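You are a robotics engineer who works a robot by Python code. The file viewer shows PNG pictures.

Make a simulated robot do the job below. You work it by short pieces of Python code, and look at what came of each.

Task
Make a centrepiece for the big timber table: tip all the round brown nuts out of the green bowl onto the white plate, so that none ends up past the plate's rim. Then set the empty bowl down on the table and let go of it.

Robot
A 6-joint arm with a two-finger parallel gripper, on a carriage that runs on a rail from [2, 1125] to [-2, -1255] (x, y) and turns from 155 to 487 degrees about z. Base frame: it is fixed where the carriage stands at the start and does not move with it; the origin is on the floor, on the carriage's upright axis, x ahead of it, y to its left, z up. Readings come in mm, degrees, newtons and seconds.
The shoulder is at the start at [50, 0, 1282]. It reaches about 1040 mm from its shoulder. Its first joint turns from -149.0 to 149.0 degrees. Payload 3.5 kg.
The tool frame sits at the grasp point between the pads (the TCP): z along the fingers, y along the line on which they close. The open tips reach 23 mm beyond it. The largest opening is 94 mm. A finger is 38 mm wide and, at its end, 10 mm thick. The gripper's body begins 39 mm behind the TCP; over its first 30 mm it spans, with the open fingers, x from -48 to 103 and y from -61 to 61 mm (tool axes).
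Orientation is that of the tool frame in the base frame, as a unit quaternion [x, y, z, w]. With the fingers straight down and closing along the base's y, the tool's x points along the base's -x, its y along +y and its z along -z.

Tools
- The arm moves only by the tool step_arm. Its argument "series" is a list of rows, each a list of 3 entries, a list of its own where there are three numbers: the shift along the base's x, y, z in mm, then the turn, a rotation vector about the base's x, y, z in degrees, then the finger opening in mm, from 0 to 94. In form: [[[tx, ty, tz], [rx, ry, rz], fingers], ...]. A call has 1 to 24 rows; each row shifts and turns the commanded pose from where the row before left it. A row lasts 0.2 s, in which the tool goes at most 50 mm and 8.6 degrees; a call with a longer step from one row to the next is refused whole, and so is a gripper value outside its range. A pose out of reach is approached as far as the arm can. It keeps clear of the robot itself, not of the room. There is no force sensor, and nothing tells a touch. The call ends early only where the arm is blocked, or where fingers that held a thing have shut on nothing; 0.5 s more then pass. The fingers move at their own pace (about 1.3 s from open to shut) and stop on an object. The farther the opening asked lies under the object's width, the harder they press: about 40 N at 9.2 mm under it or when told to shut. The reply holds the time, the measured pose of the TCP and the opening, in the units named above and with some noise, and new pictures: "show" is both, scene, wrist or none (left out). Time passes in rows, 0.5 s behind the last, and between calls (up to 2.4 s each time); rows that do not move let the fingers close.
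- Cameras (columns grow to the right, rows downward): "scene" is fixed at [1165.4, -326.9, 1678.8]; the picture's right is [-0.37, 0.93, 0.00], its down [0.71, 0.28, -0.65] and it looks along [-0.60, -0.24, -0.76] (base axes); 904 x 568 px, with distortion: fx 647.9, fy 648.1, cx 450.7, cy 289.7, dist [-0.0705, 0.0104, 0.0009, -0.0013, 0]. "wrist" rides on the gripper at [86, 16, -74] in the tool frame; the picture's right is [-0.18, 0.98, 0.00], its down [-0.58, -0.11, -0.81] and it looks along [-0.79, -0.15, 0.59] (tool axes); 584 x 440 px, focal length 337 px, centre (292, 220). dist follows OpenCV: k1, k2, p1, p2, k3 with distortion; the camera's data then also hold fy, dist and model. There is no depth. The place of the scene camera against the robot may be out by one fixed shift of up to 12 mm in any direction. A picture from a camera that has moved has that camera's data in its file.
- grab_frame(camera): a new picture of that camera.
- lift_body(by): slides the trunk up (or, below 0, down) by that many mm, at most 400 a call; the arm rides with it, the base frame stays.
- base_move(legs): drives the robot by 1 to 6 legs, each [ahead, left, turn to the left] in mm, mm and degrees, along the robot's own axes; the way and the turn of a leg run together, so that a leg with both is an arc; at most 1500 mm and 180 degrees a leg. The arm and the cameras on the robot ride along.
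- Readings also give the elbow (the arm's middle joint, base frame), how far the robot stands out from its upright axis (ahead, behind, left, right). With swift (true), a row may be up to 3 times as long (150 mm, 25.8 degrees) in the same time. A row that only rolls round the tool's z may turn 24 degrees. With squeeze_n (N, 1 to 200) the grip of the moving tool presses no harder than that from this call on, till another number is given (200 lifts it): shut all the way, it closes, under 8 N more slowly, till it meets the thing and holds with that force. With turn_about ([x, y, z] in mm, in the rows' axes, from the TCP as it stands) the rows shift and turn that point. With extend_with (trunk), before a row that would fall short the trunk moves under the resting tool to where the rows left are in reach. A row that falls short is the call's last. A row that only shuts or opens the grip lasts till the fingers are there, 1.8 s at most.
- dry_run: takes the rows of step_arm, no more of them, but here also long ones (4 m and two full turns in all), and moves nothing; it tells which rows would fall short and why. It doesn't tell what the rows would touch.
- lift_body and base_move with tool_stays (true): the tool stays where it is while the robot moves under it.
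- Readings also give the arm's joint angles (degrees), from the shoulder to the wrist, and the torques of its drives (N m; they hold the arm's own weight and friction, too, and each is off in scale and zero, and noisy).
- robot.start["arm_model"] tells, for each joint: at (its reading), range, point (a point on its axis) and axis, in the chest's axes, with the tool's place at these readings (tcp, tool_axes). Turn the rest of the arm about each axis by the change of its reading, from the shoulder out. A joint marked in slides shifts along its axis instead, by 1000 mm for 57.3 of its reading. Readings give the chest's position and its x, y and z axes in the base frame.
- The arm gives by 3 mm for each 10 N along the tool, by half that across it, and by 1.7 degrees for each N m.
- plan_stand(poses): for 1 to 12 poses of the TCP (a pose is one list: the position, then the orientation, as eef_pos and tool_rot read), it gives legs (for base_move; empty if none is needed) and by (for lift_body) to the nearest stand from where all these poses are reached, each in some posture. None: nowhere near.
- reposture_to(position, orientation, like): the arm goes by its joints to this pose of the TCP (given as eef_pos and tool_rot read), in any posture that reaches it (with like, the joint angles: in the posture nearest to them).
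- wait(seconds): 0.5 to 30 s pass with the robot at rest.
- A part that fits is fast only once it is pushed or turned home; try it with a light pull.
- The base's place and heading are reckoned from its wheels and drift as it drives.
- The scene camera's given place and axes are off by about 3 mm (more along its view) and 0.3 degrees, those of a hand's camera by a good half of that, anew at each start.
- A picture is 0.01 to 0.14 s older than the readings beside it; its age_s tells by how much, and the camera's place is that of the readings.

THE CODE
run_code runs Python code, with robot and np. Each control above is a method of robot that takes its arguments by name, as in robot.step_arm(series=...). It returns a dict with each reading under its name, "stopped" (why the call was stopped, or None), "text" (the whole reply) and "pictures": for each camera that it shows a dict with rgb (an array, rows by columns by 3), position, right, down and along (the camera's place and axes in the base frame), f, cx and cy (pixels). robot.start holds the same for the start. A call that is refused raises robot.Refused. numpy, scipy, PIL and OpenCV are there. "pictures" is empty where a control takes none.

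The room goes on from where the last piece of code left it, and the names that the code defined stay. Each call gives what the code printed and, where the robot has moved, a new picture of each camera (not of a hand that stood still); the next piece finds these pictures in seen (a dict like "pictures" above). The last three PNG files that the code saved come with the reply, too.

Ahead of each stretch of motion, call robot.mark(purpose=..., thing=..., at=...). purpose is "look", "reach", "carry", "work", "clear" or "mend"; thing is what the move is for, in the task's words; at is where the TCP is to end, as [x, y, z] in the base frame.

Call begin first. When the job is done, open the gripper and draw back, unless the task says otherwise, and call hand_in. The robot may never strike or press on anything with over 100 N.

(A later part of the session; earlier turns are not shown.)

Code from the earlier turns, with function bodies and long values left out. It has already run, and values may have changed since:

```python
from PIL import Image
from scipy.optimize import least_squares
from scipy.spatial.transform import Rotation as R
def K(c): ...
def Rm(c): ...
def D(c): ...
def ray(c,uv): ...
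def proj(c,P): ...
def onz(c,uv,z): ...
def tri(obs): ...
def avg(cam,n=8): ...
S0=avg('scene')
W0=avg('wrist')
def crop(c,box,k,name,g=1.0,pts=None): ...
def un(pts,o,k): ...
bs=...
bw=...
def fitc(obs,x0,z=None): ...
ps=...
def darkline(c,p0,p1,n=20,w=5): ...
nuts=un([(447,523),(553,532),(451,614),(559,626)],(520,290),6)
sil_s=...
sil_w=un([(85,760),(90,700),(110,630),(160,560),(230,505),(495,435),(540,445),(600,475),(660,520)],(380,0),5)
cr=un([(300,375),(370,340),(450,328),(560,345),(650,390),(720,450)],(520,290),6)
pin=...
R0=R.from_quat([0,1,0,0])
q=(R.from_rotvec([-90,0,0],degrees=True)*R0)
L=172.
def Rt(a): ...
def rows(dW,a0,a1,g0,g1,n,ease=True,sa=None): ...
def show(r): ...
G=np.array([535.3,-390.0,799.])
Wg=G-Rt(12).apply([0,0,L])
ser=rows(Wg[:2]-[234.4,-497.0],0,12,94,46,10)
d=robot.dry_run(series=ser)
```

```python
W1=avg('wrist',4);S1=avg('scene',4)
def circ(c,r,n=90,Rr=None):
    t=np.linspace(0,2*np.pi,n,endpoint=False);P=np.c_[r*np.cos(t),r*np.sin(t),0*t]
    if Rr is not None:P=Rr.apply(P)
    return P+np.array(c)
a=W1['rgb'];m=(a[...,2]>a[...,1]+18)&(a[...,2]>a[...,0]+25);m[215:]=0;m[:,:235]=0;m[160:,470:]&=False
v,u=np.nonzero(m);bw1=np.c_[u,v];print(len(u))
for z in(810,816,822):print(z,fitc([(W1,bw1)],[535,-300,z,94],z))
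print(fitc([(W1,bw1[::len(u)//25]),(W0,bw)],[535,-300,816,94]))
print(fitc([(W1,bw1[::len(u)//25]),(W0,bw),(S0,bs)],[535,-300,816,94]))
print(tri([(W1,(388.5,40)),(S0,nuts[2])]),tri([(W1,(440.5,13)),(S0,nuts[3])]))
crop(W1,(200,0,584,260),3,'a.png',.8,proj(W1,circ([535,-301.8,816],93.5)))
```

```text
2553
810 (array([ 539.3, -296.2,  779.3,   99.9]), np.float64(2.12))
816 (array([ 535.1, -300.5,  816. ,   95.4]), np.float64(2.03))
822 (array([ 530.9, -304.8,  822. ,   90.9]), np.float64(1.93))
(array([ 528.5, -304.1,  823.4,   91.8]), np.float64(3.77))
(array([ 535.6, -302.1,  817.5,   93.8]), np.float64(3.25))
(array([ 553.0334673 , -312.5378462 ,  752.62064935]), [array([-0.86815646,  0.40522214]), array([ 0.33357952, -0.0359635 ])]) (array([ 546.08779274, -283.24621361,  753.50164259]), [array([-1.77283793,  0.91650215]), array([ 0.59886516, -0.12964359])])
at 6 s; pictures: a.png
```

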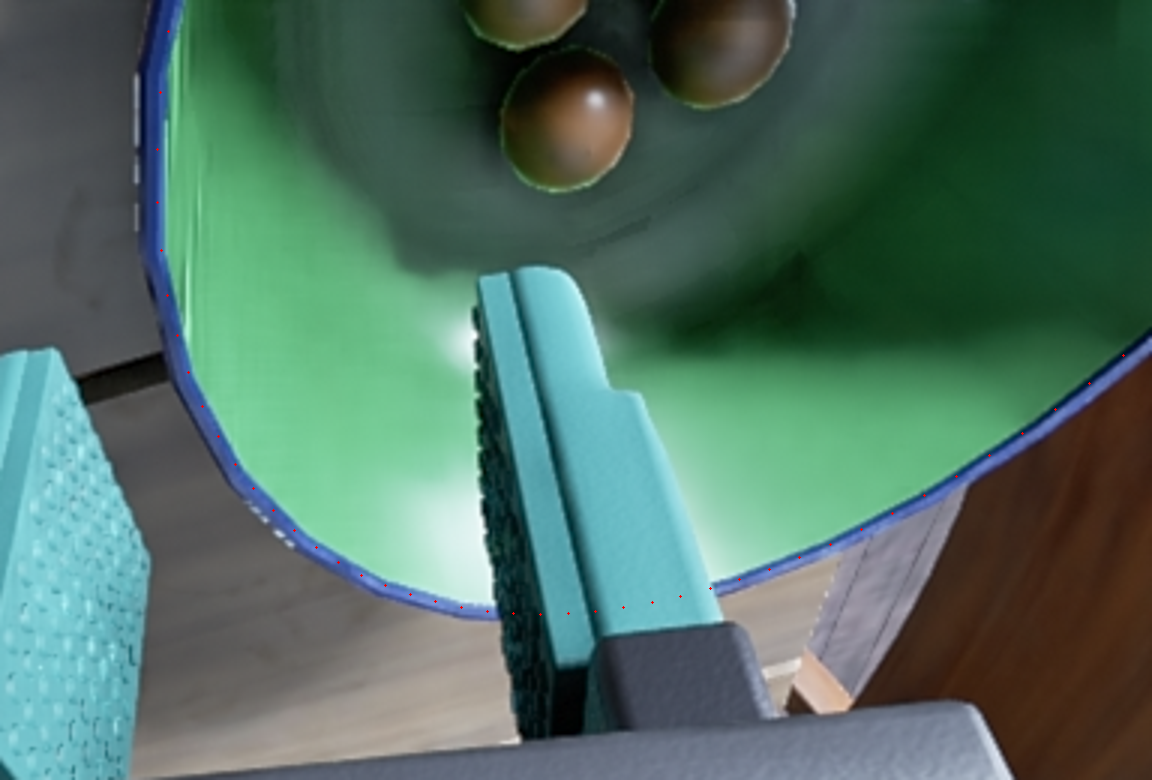

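```python
r=robot.lift_body(by=-70);show(r)
Z=[0.,0.,0.]
r=robot.step_arm(series=[[Z,Z,0]]);show(r)
```

```text
{'stopped': None, 'time': 7.0, 'eef_pos': [535.4, -390.0, 798.8], 'tool_rot': [0.0, 0.994, 0.105, 0.001], 'finger_gap': 46.0, 'joint angles': [41.3, 0.0, 7.0, 7.0, 9.1, -97.9, -40.7], 'joint torques': [-0.14, 0.03, -0.05, -0.09, 0.17, -0.15, 0.01], 'chest position': [-0.5, 0.2, 968.3], 'robot x, y, heading': [0.7, 1.3, -0.1]}
rot vs down [12.06 -0.11  0.  ]
{'stopped': None, 'time': 8.2, 'eef_pos': [535.4, -389.9, 798.9], 'tool_rot': [-0.001, 0.994, 0.108, -0.002], 'finger_gap': 3.0, 'joint angles': [41.3, 0.0, 7.1, 7.1, 9.4, -98.3, -40.7], 'joint torques': [0.67, -0.02, 1.61, 1.49, -0.42, 0.32, 0.05], 'chest position': [0.8, -0.3, 967.2], 'robot x, y, heading': [0.7, 1.3, -0.1]}
rot vs down [12.4   0.23  0.11]
at 8 s; pictures: scene, wrist
```

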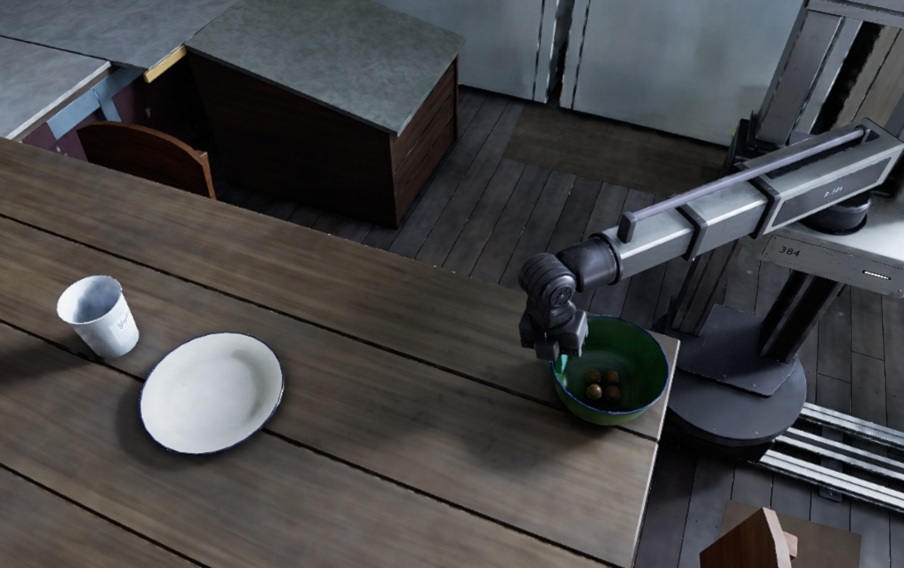

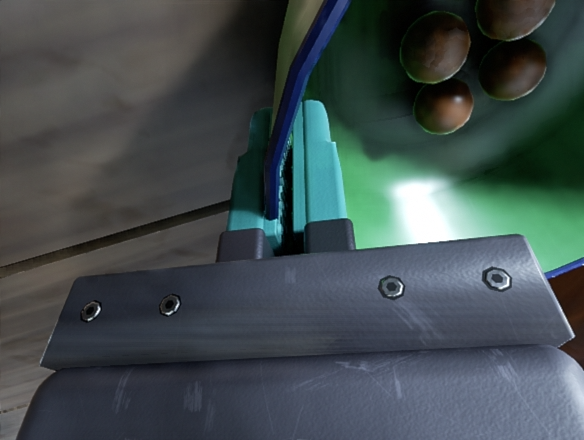

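```python
W2=avg('wrist',3);S2=avg('scene',3);r2=r
robot.mark(purpose='carry',thing='green bowl',at=[535.4,-840,904])
r=robot.lift_body(by=105);show(r)
W3=avg('wrist',4);S3=avg('scene',6);r3=r
crop(S3,(520,250,720,430),6,'a.png',.55)
crop(W3,(0,0,584,440),2,'b.png',.7)
```

```text
{'stopped': None, 'time': 9.9, 'eef_pos': [533.4, -388.9, 904.0], 'tool_rot': [-0.001, 0.995, 0.103, 0.0], 'finger_gap': 2.4, 'joint angles': [41.2, 0.0, 7.0, 7.0, 9.0, -97.8, -40.6], 'joint torques': [0.25, 0.0, 0.1, 0.11, 0.46, -0.39, 0.02], 'chest position': [1.4, -0.0, 1073.1], 'robot x, y, heading': [0.7, 1.3, -0.1]}
rot vs down [11.82  0.    0.11]
at 10 s; pictures: scene, wrist, a.png, b.png
```

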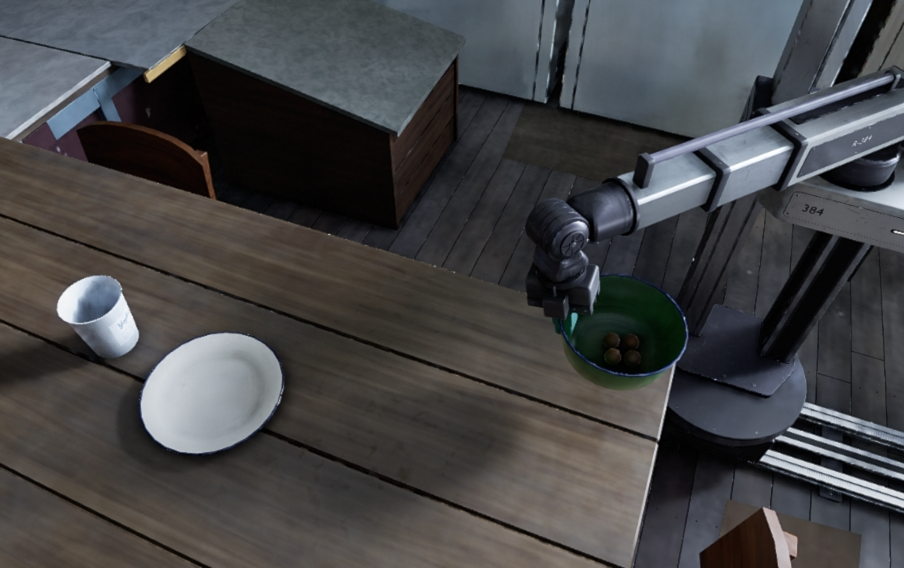

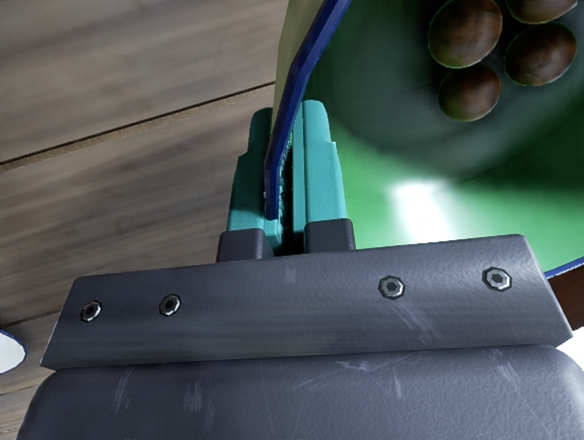

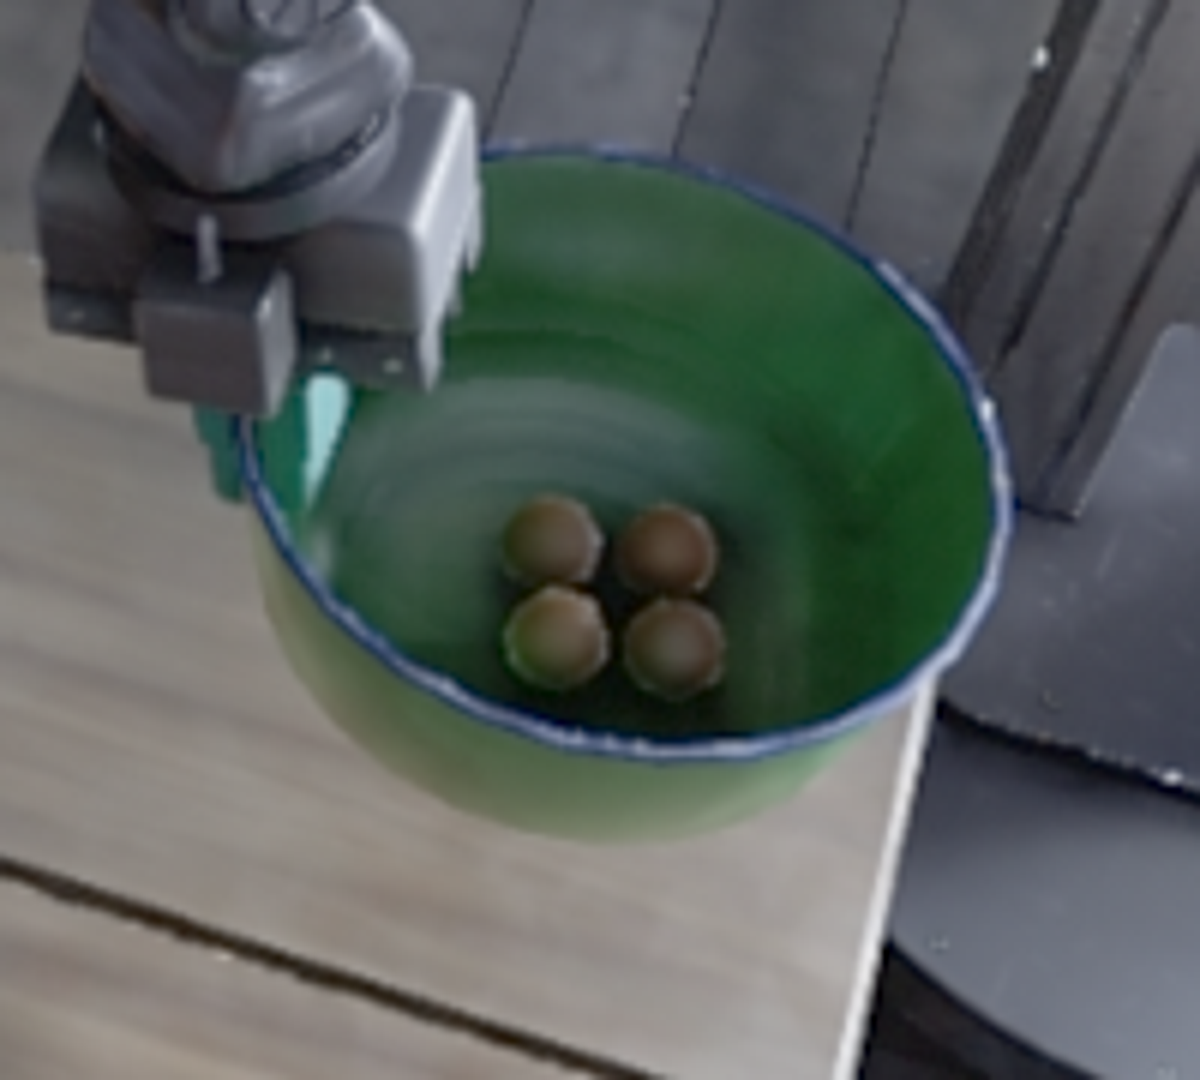

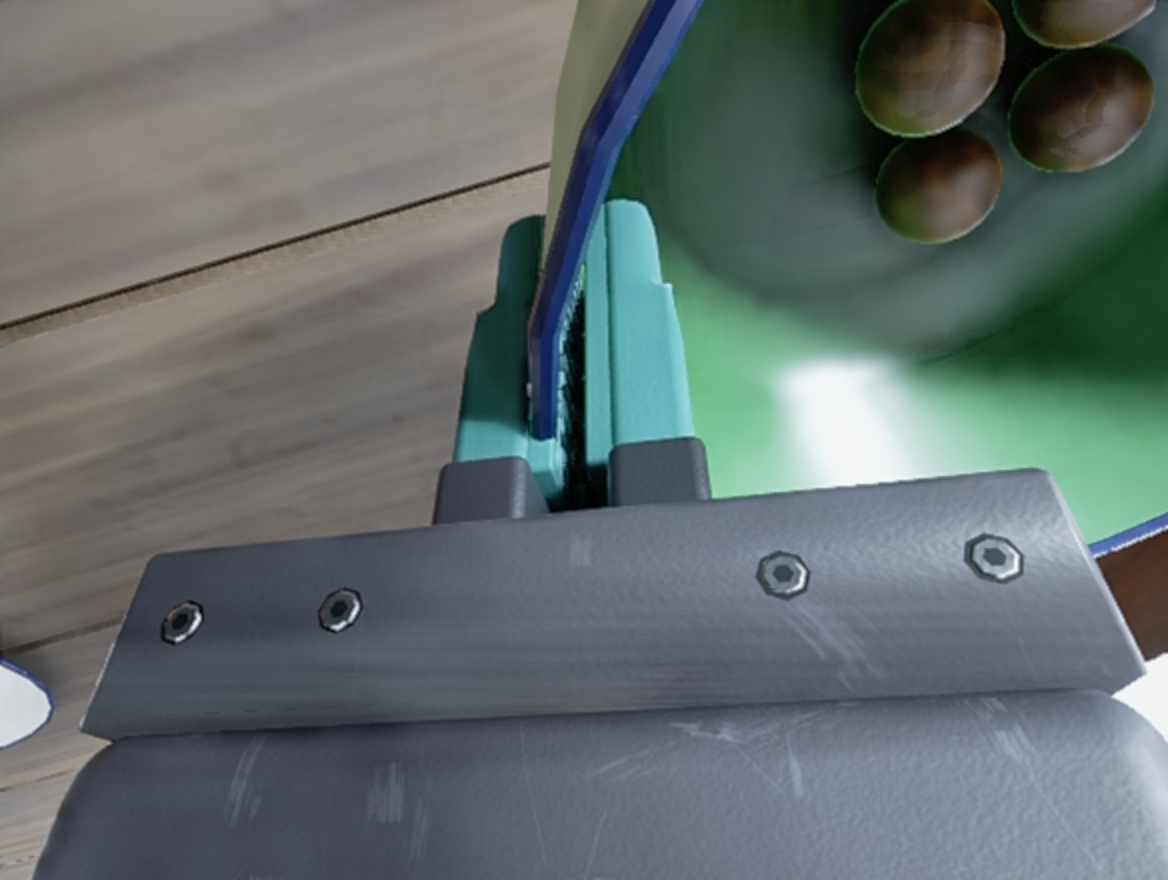

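```python
b3=un([(490,152),(600,152),(700,172),(790,210),(880,268),(950,340),(990,420),(1007,510),(990,590),(945,660),(870,712),(790,740),(700,752),(600,745),(520,722),(440,685),(360,630),(295,560),(255,480),(248,430)],(520,250),6)
w3=un([(680,5),(640,70),(600,135),(572,230),(547,320),(545,420),(1100,550),(1160,524)],(0,0),2)
def fit3(obs,x0,rad=93.7):
    def f(x):
        n=R.from_rotvec([x[3],x[4],0],degrees=True).apply([0,0,1]);o=[]
        for c,p in obs:
            d=ray(c,p);t=((x[:3]-c['position'])@n)/(d@n);P=c['position']+d*t[:,None]
            o.append(np.linalg.norm(P-x[:3],axis=1)-rad)
        return np.concatenate(o)
    r=least_squares(f,x0);return r.x.round(2),np.std(r.fun).round(2)
print('rest',fit3([(S0,bs)],[535,-302,816,0,0]),fit3([(S0,bs),(W0,bw)],[535,-302,816,0,0]))
print(fit3([(S3,b3)],[535,-302,925,3,0]))
print(fit3([(S3,b3),(W3,w3)],[535,-302,925,3,0]))
print(W3['position'],W2['position'],W1['position'])
# plate from the wrist views
def rimpts(c,box):
    a=c['rgb'];m=(a[...,2]>a[...,1]+18)&(a[...,2]>a[...,0]+22);mm=np.zeros_like(m);mm[box[1]:box[3],box[0]:box[2]]=True
    v,u=np.nonzero(m&mm);return np.c_[u,v]
p1=rimpts(W1,(0,360,25,405));p3=rimpts(W3,(0,325,32,380));print(len(p1),len(p3))
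print(fitc([(S0,ps),(W1,p1[::4])],[780,-900,760,115]),fitc([(S0,ps),(W3,p3[::4])],[780,-900,760,115]))
crop(W3,(0,315,60,385),14,'a.png',1.3,proj(W3,circ([785.7,-905,755.5],119.5,200)))
a=S0['rgb'][315:470,120:300].mean(2);a=np.clip((a-125)/(190-125),0,1)*255
Image.fromarray(a.astype(np.uint8)).resize((1080,930),Image.BICUBIC).save('b.png')
print('chair leg',onz(W0,[(85,70)],0))
```

```text
rest (array([ 5.3703e+02, -3.0288e+02,  8.1857e+02, -1.0600e+00, -6.3000e-01]), np.float64(0.35)) (array([ 5.3489e+02, -3.0175e+02,  8.1577e+02, -7.4000e-01,  3.6000e-01]), np.float64(1.13))
(array([ 5.3438e+02, -3.0477e+02,  9.2537e+02, -4.8000e-01, -9.3000e-01]), np.float64(0.44))
(array([ 5.3148e+02, -3.0461e+02,  9.2177e+02, -3.9000e-01, -5.5000e-01]), np.float64(0.49))
[ 447.3 -390.4  978.6] [ 448.9 -390.7  875.1] [ 447.6 -391.   942.2]
129 138
(array([ 786.1, -905.8,  755.9,  119.3]), np.float64(1.54)) (array([ 786.2, -905.5,  755.9,  119.6]), np.float64(1.64))
chair leg [[  670.25515278 -1357.64782679     0.        ]]
at 10 s; pictures: a.png, b.png
```

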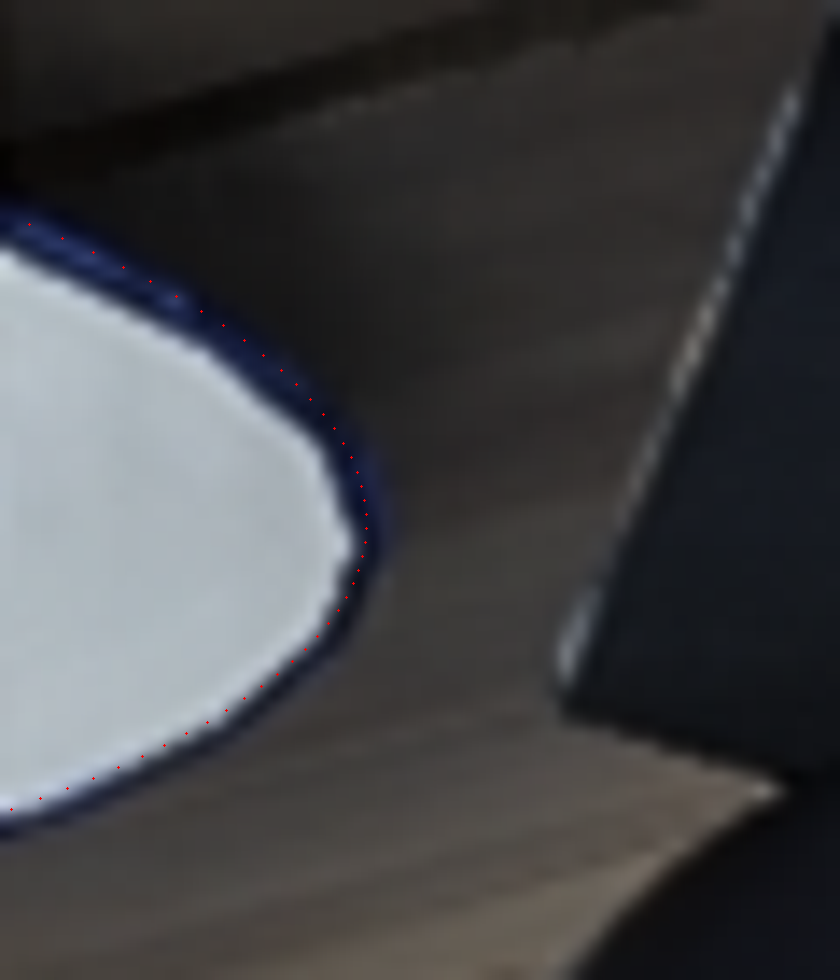

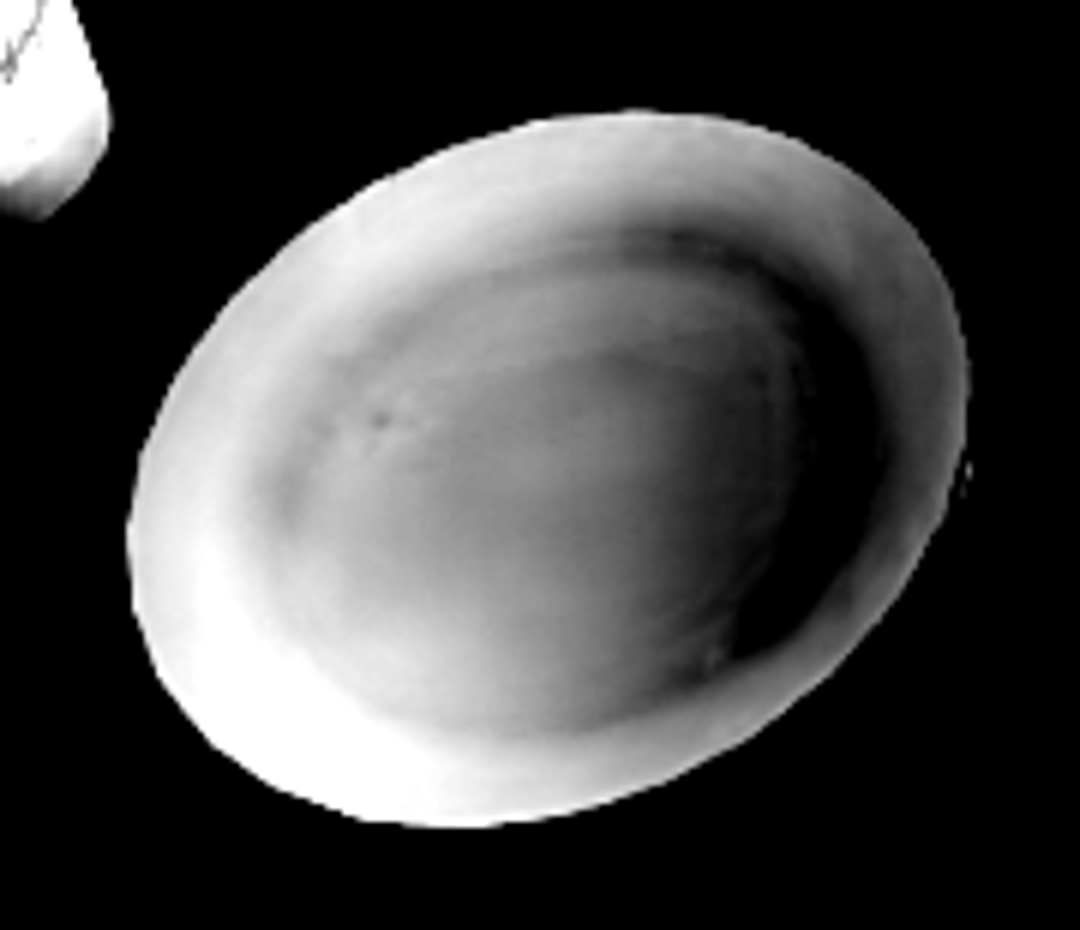

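```python
PC=np.array([786.,-905.5])
A0=11.3 # tool lean at which the bowl is level
rimT=Rt(11.9).inv().apply([-0.8,85.4,19.6])
prof=[(-1,94),(1,95.2),(10,92.5),(18,90.5),(26,88.5),(36,86.3),(46,84.3),(51,83),(56,81.3),(61,79.5),(66,75.8),(71,71.9),(76,66),(81,55)]
Bp=np.concatenate([circ([0,0,-d],r_,120) for d,r_ in prof])
def bowl(Wp,th,pts=Bp):
    return np.array(Wp)+Rt(A0-th).apply(rimT+[0,0,L])+R.from_rotvec([-th,0,0],degrees=True).apply(pts)
def surf(P):
    r_=np.linalg.norm(P[:,:2]-PC,axis=1);z=np.interp(r_,[0,72,90,120,123,124],[741,741,748,757,757,735])
    return np.where(np.linalg.norm(P[:,:2]-[757,-1147],axis=1)<60,853,z)
def clear(Wp,th):
    P=bowl(Wp,th);return (P[:,2]-surf(P)).min()
LIP=np.array([[0,93.,0]])
for Wy in(-790,-775,-760):
    print('Wy',Wy)
    for th in(0,20,40,50,60,65,70,72,74,76,78,80,84,88,92):
        z=1000-clear([787,Wy,1000],th);print('  ',th,round(z,1),bowl([787,Wy,z],th,LIP)[0].round(1),bowl([787,Wy,z],th)[:,1].min().round())
r=robot.base_move(legs=[[0,-430,0]]);show(r)
```

```text
Wy -790
   0 966.0 [ 786.2 -577.7  816. ] -766.0
   20 1011.6 [ 786.2 -641.8  798.1] -825.0
   40 1049.2 [ 786.2 -723.8  797.8] -896.0
   50 1032.8 [ 786.2 -768.4  773.7] -929.0
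   60 1018.6 [ 786.2 -813.7  759.8] -959.0
   65 1010.3 [ 786.2 -836.2  754.5] -972.0
   70 1000.0 [ 786.2 -858.3  749.2] -985.0
   72 995.5 [ 786.2 -867.   747.2] -990.0
   74 990.9 [ 786.2 -875.6  745.4] -994.0
   76 986.0 [ 786.2 -884.1  743.7] -999.0
   78 982.2 [ 786.2 -892.5  743.4] -1003.0
   80 978.5 [ 786.2 -900.8  743.3] -1006.0
   84 970.1 [ 786.2 -916.9  743.3] -1013.0
   88 960.6 [ 786.2 -932.5  743.2] -1019.0
   92 950.1 [ 786.2 -947.3  743.2] -1027.0
Wy -775
   0 966.0 [ 786.2 -562.7  816. ] -751.0
   20 1011.6 [ 786.2 -626.8  798.1] -810.0
   40 1044.6 [ 786.2 -708.8  793.3] -881.0
   50 1037.9 [ 786.2 -753.4  778.9] -914.0
   60 1018.6 [ 786.2 -798.7  759.8] -944.0
   65 1010.3 [ 786.2 -821.2  754.5] -957.0
   70 1000.0 [ 786.2 -843.3  749.2] -970.0
   72 995.5 [ 786.2 -852.   747.2] -975.0
   74 990.9 [ 786.2 -860.6  745.4] -979.0
   76 986.0 [ 786.2 -869.1  743.7] -984.0
   78 982.2 [ 786.2 -877.5  743.4] -988.0
   80 978.5 [ 786.2 -885.8  743.3] -991.0
   84 970.1 [ 786.2 -901.9  743.3] -998.0
   88 960.6 [ 786.2 -917.5  743.2] -1004.0
   92 950.1 [ 786.2 -932.3  743.2] -1012.0
Wy -760
   0 966.0 [ 786.2 -547.7  816. ] -736.0
   20 1011.6 [ 786.2 -611.8  798.1] -795.0
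   40 1032.9 [ 786.2 -693.8  781.5] -866.0
   50 1042.4 [ 786.2 -738.4  783.4] -899.0
   60 1018.6 [ 786.2 -783.7  759.8] -929.0
   65 1010.3 [ 786.2 -806.2  754.5] -942.0
   70 1000.0 [ 786.2 -828.3  749.2] -955.0
   72 995.5 [ 786.2 -837.   747.2] -960.0
   74 990.9 [ 786.2 -845.6  745.4] -964.0
   76 986.0 [ 786.2 -854.1  743.7] -969.0
   78 982.2 [ 786.2 -862.5  743.4] -973.0
   80 978.5 [ 786.2 -870.8  743.3] -976.0
   84 970.1 [ 786.2 -886.9  743.3] -983.0
   88 960.6 [ 786.2 -902.5  743.2] -989.0
   92 950.1 [ 786.2 -917.3  743.2] -997.0
{'stopped': None, 'time': 12.4, 'eef_pos': [532.8, -826.8, 904.9], 'tool_rot': [0.002, 0.995, 0.105, 0.001], 'finger_gap': 2.4, 'joint angles': [41.3, 0.0, 7.0, 7.0, 9.0, -97.8, -40.7], 'joint torques': [-0.72, 0.03, -0.91, -0.59, 0.38, -0.33, 0.03], 'chest position': [0.4, -434.0, 1072.1], 'robot x, y, heading': [-2.4, -438.3, -0.2]}
rot vs down [12.05 -0.11 -0.23]
at 12 s; pictures: scene, wrist
```

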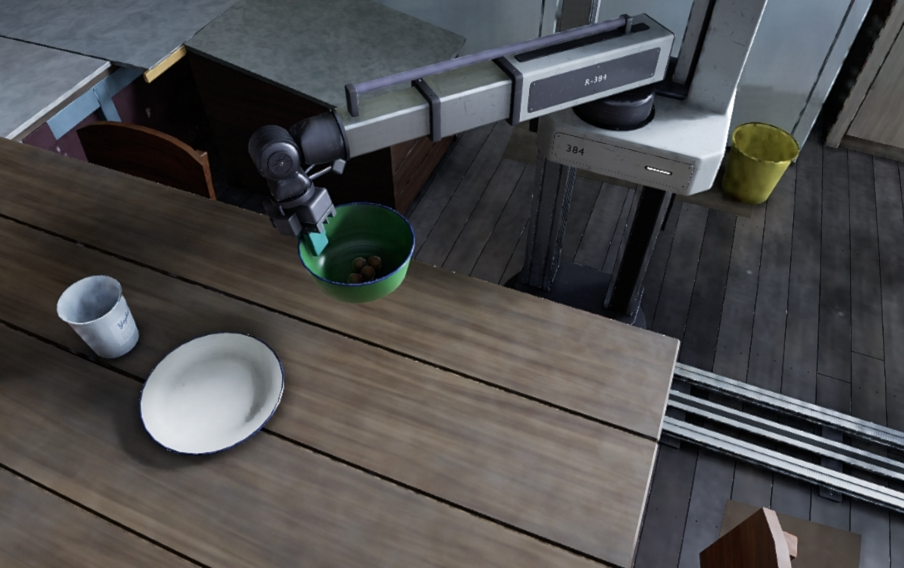

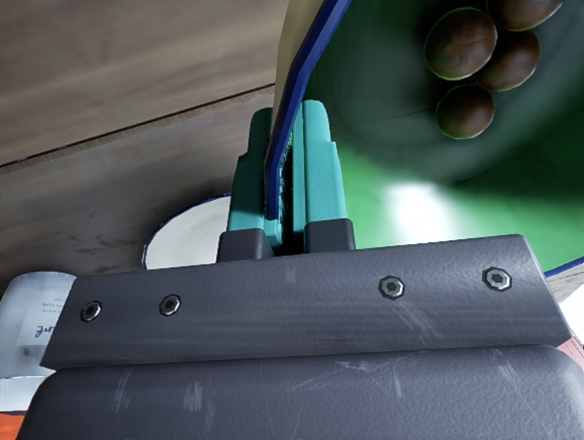

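```python
W4=avg('wrist',6);S4=avg('scene',6);r4=r
def state(r):
    Rr=R.from_quat(r['tool_rot']);return np.array(r['eef_pos'])-Rr.apply([0,0,L]),A0-(Rr*R0.inv()).as_rotvec(degrees=True)[0]
Wn,th=state(r);print(Wn,th)
crop(S4,(270,170,440,320),7,'a.png',.6,proj(S4,bowl(Wn,th,circ([0,0,0],93.7))))
crop(W4,(120,180,250,285),8,'b.png',1,proj(W4,circ([786,-905.5,756],119.5,200)))
```

```text
[ 532.38591686 -862.70083662 1073.11105334] -0.7479660761731868
at 12 s; pictures: a.png, b.png
```

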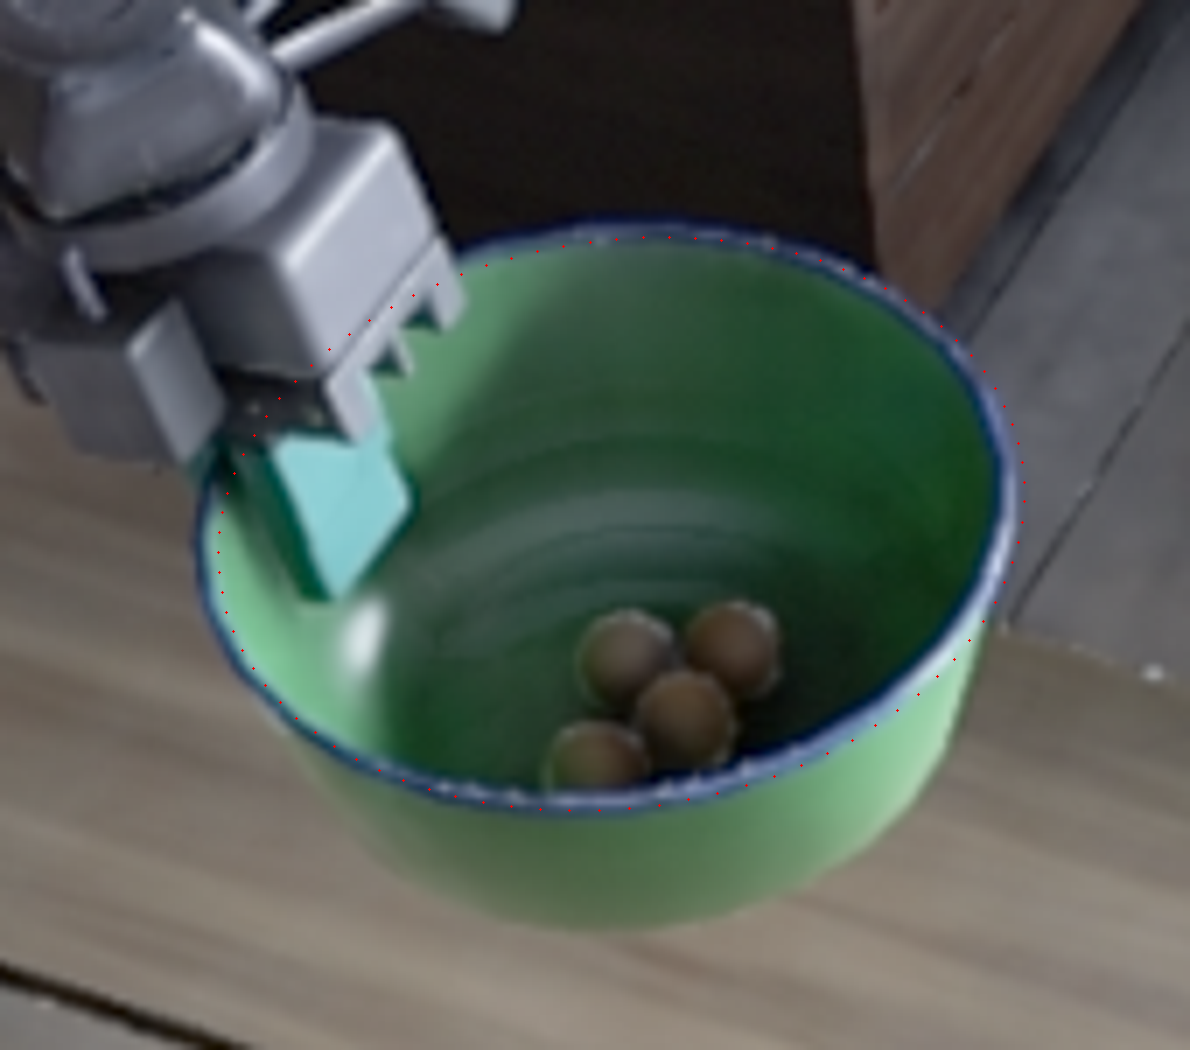

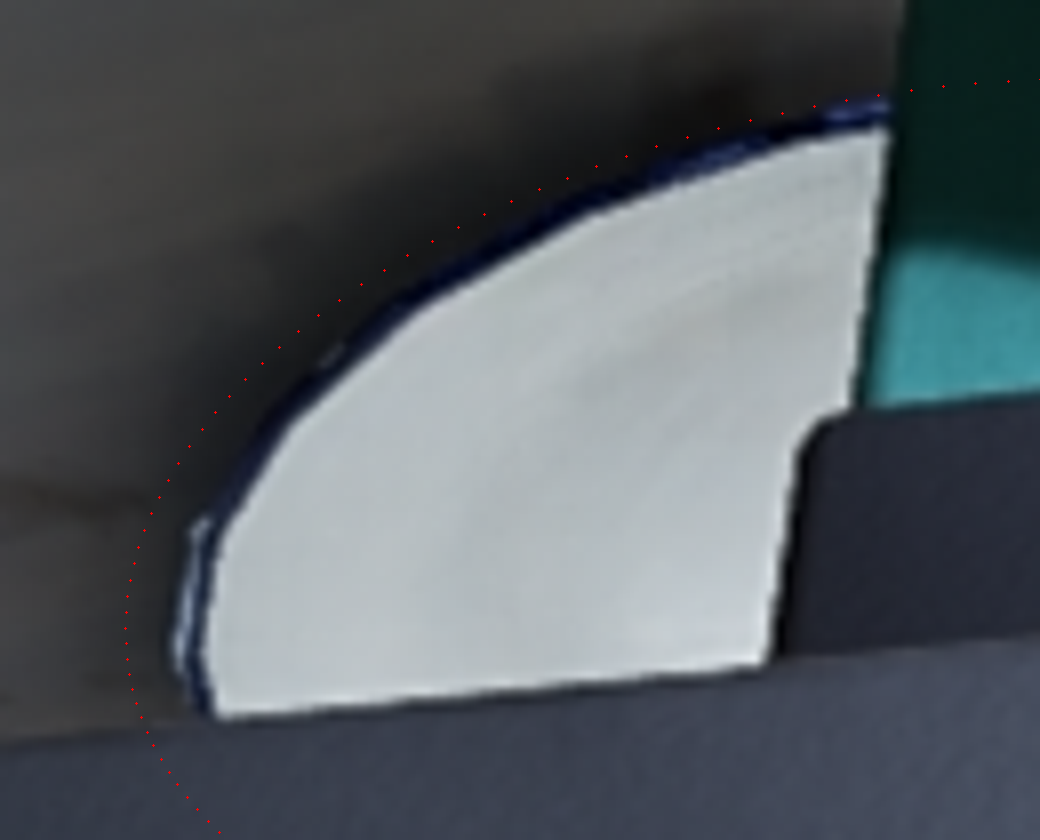

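```python
p4=un([(880,112),(780,135),(690,165),(590,205),(500,252),(410,305),(335,368),(280,420),(240,485),(208,540),(193,620),(203,700)],(120,180),8)
P=onz(W4,p4,756);print(least_squares(lambda x:np.linalg.norm(P[:,:2]-x,axis=1)-119.5,PC).x)
OFF=np.array([-1.5,-5.5,0]) # true minus read
def sm(t): t=np.clip(t,0,1);return t*t*(3-2*t)
def path(dW,a0,a1,n,fu=sm,fa=sm,g=0.):
    t=np.linspace(0,1,n+1);U=np.outer(fu(t),[dW[0],dW[1],0]);A=a0+(a1-a0)*fa(t)
    P=U+np.array([Rt(a).apply([0,0,L]) for a in A])
    return [[[float(v) for v in P[i+1]-P[i]],[float(A[i+1]-A[i]),0.,0.],g] for i in range(n)],U,A
Wt=np.array([787,-790,0])-OFF
ser,U,A=path(Wt[:2]-Wn[:2],12,A0-66,24,fu=lambda t:sm(t/.6))
print('min clearance',min(clear(Wn+OFF+u,A0-a) for u,a in zip(U,A)))
d=robot.dry_run(series=ser);print(d['text'])
if 'every row' in d['text']:
    robot.mark(purpose='work',thing='tip the nuts out of the green bowl onto the white plate',at=(np.array([Wt[0],Wt[1],990])+Rt(A0-85).apply([0,0,L])).round().tolist())
    r=robot.step_arm(series=ser);show(r);Wn,th=state(r);print(Wn,th);acmd=A0-66
    S5=avg('scene',6)
    crop(S5,(100,260,340,470),5,'a.png',.6,proj(S5,bowl(Wn+OFF,th,circ([0,0,0],93.7))))
```

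```text
[ 790.18506347 -898.26057565]
min clearance 25.132936061681335
every row is in reach
{'stopped': None, 'time': 17.5, 'eef_pos': [790.5, -923.6, 973.5], 'tool_rot': [0.001, 0.888, -0.461, 0.001], 'finger_gap': 2.4, 'joint angles': [25.1, 0.0, 12.0, 12.0, -52.0, -69.5, -15.1], 'joint torques': [0.49, -0.01, 0.41, 0.32, -1.11, 0.25, 0.0], 'chest position': [-0.3, -434.4, 1073.2], 'robot x, y, heading': [-2.5, -437.8, -0.2]}
rot vs down [-54.87  -0.12  -0.12]
[ 790.35326856 -782.92716192 1072.47035463] 66.17159931877694
at 18 s; pictures: scene, wrist, a.png
```

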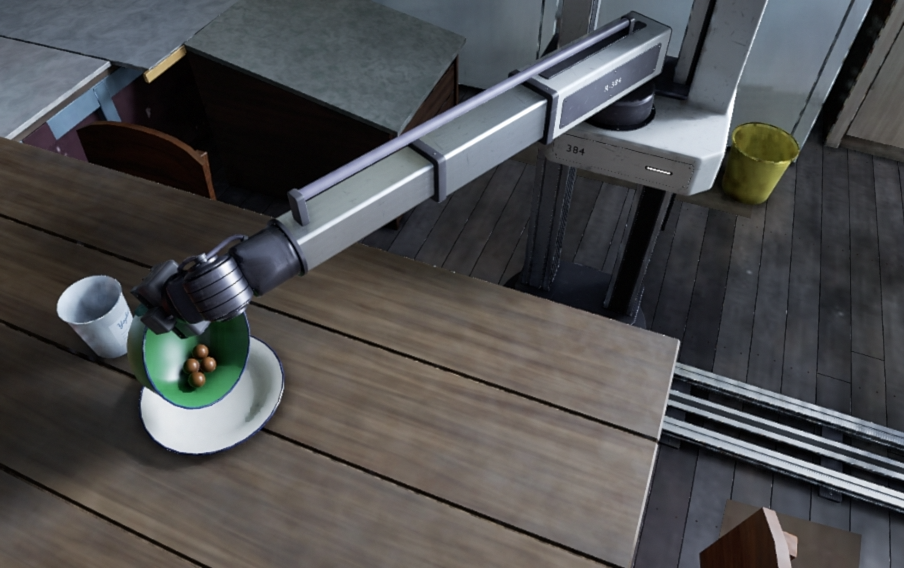

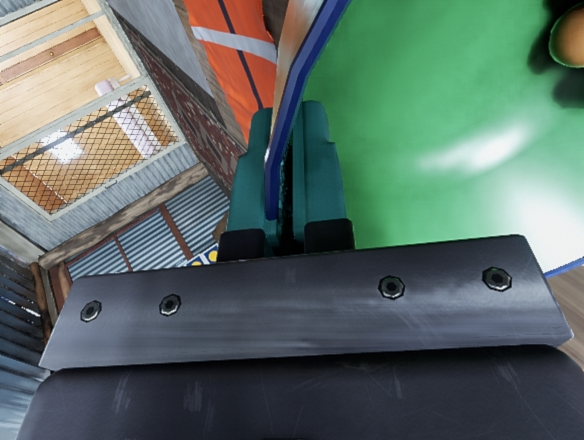

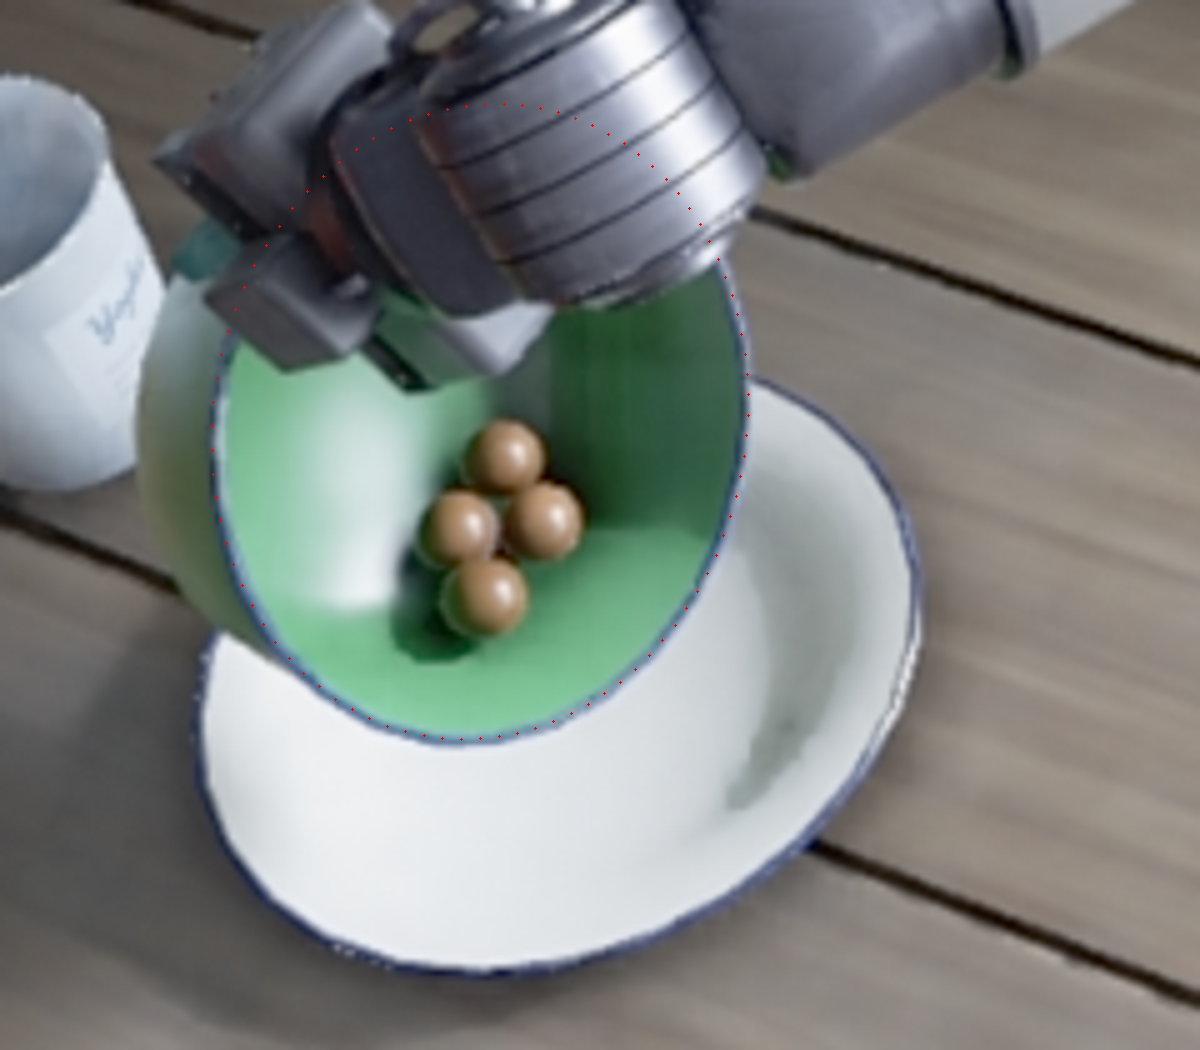

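```python
def nutb(c,uv,Wp,th):
    out=[]
    Rb=R.from_rotvec([-th,0,0],degrees=True);C=bowl(Wp,th,np.zeros((1,3)))[0]
    for d in ray(c,uv):
        P=c['position']+np.outer(np.arange(900,1300,.5),d);Q=Rb.inv().apply(P-C)
        rin=np.interp(-Q[:,2],[p[0] for p in prof],[p[1] for p in prof])-3-13
        ok=(np.hypot(Q[:,0],Q[:,1])<rin)&(Q[:,2]<10);out.append(Q[np.nonzero(ok)[0][-1]])
    return np.round(out,1)
print(nutb(S5,un([(505,457),(460,527),(545,520),(487,596)],(100,260),5),Wn+OFF,th))
r=robot.lift_body(by=-59);Wn,th=state(r);print(Wn,th,clear(Wn+OFF,th))
ser,U,A=path([0,-12],acmd,A0-72,8);acmd=A0-72
r=robot.step_arm(series=ser);show(r);Wn,th=state(r);print(Wn,th,clear(Wn+OFF,th),bowl(Wn+OFF,th,LIP))
S6=avg('scene',4)
crop(S6,(100,260,340,470),5,'a.png',.7,proj(S6,bowl(Wn+OFF,th,circ([0,0,0],93.7))))
```

```text
[[-24.7  51.1 -69.4]
 [  1.3  55.  -71.6]
 [-11.9  65.6 -51.1]
 [ 19.7  64.4 -49.6]]
[ 791.04596086 -782.94818866 1014.64630183] 65.81364987654241 5.862437599661575
{'stopped': None, 'time': 20.7, 'eef_pos': [790.6, -944.3, 930.3], 'tool_rot': [0.0, 0.864, -0.504, 0.001], 'finger_gap': 2.4, 'joint angles': [25.8, 0.0, 12.1, 12.1, -57.9, -67.5, -13.4], 'joint torques': [0.23, 0.03, -0.03, -0.21, -1.34, 0.35, 0.01], 'chest position': [-0.8, -433.8, 1013.6], 'robot x, y, heading': [-2.5, -437.8, -0.2]}
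rot vs down [-60.51  -0.12   0.  ]
[ 790.30293639 -794.57994239 1014.9629559 ] 71.81285338581581 19.041967846533453 [[ 788.00293639 -876.28479852  766.45975868]]
at 21 s; pictures: scene, wrist, a.png
```

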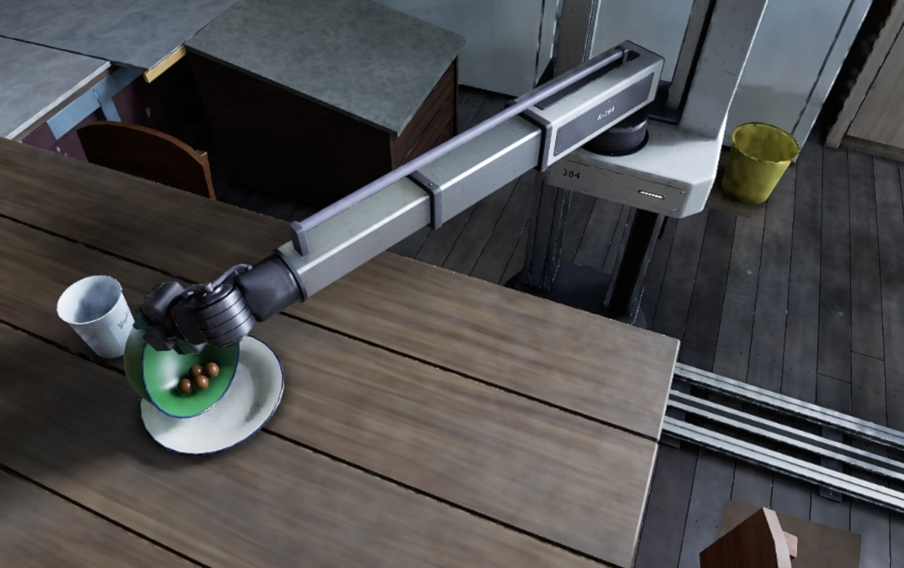

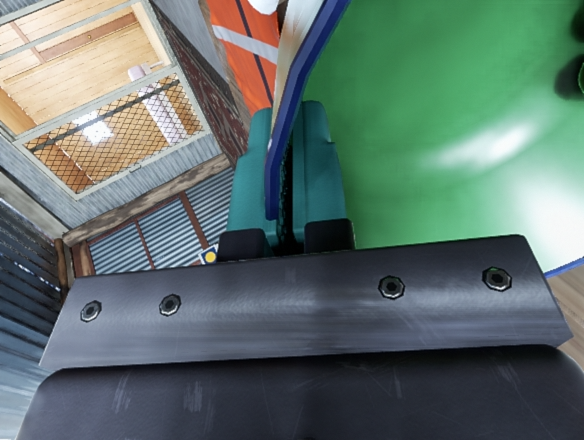

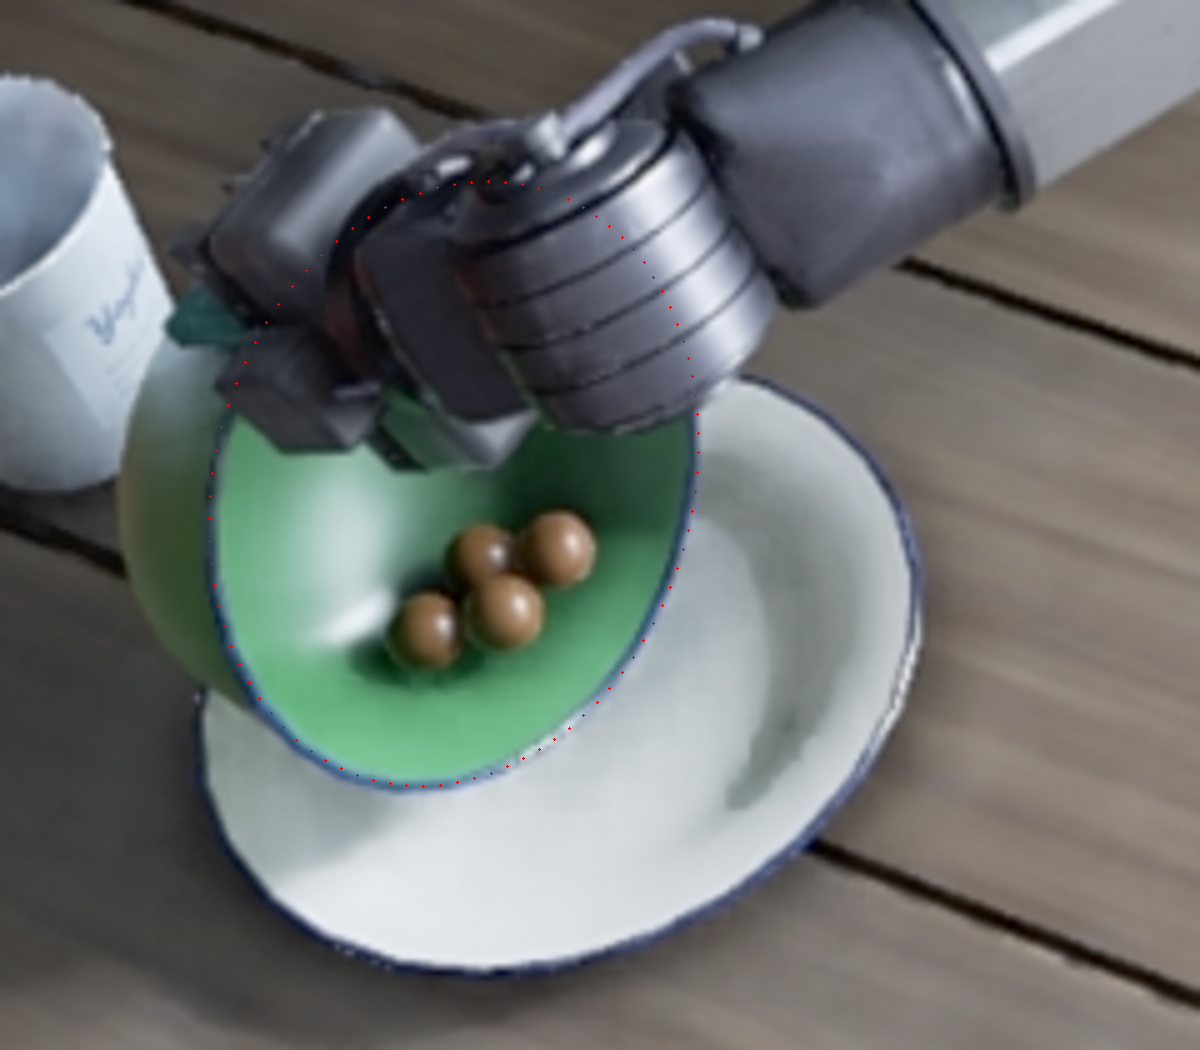

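```python
print(nutb(S6,un([(483,555),(558,548),(505,612),(428,630)],(100,260),5),Wn+OFF,th))
r=robot.lift_body(by=-15);Wn,th=state(r);print(Wn,th,clear(Wn+OFF,th),r['joint torques'])
ser,U,A=path([0,-4],acmd,A0-76,8);acmd=A0-76
r=robot.step_arm(series=ser);show(r);Wn,th=state(r);print(Wn,th,clear(Wn+OFF,th),bowl(Wn+OFF,th,LIP))
S7=avg('scene',4)
crop(S7,(100,260,340,470),5,'a.png',.7,proj(S7,bowl(Wn+OFF,th,circ([0,0,0],93.7))))
```

```text
[[-12.9  63.7 -56.5]
 [-22.8  67.2 -31.5]
 [  3.   69.9 -37.2]
 [ 19.1  62.7 -54.4]]
[ 788.57729103 -793.90355183  999.29429261] 72.06843252798541 3.9458188353291916 [0.27, 0.03, 0.65, 0.55, -1.37, 0.33, 0.02]
{'stopped': None, 'time': 23.4, 'eef_pos': [790.0, -955.0, 926.3], 'tool_rot': [0.0, 0.845, -0.535, 0.0], 'finger_gap': 2.4, 'joint angles': [26.0, 0.0, 12.2, 12.2, -62.2, -66.5, -11.8], 'joint torques': [-0.52, 0.01, 0.02, -0.52, -1.42, 0.17, 0.01], 'chest position': [-0.3, -432.8, 998.9], 'robot x, y, heading': [-2.5, -437.8, -0.2]}
rot vs down [-64.68   0.     0.  ]
[ 790.         -799.52506873  999.8632092 ] 75.97875415948255 13.848294306553953 [[ 787.7        -899.08100806  757.55245953]]
at 23 s; pictures: scene, wrist, a.png
```

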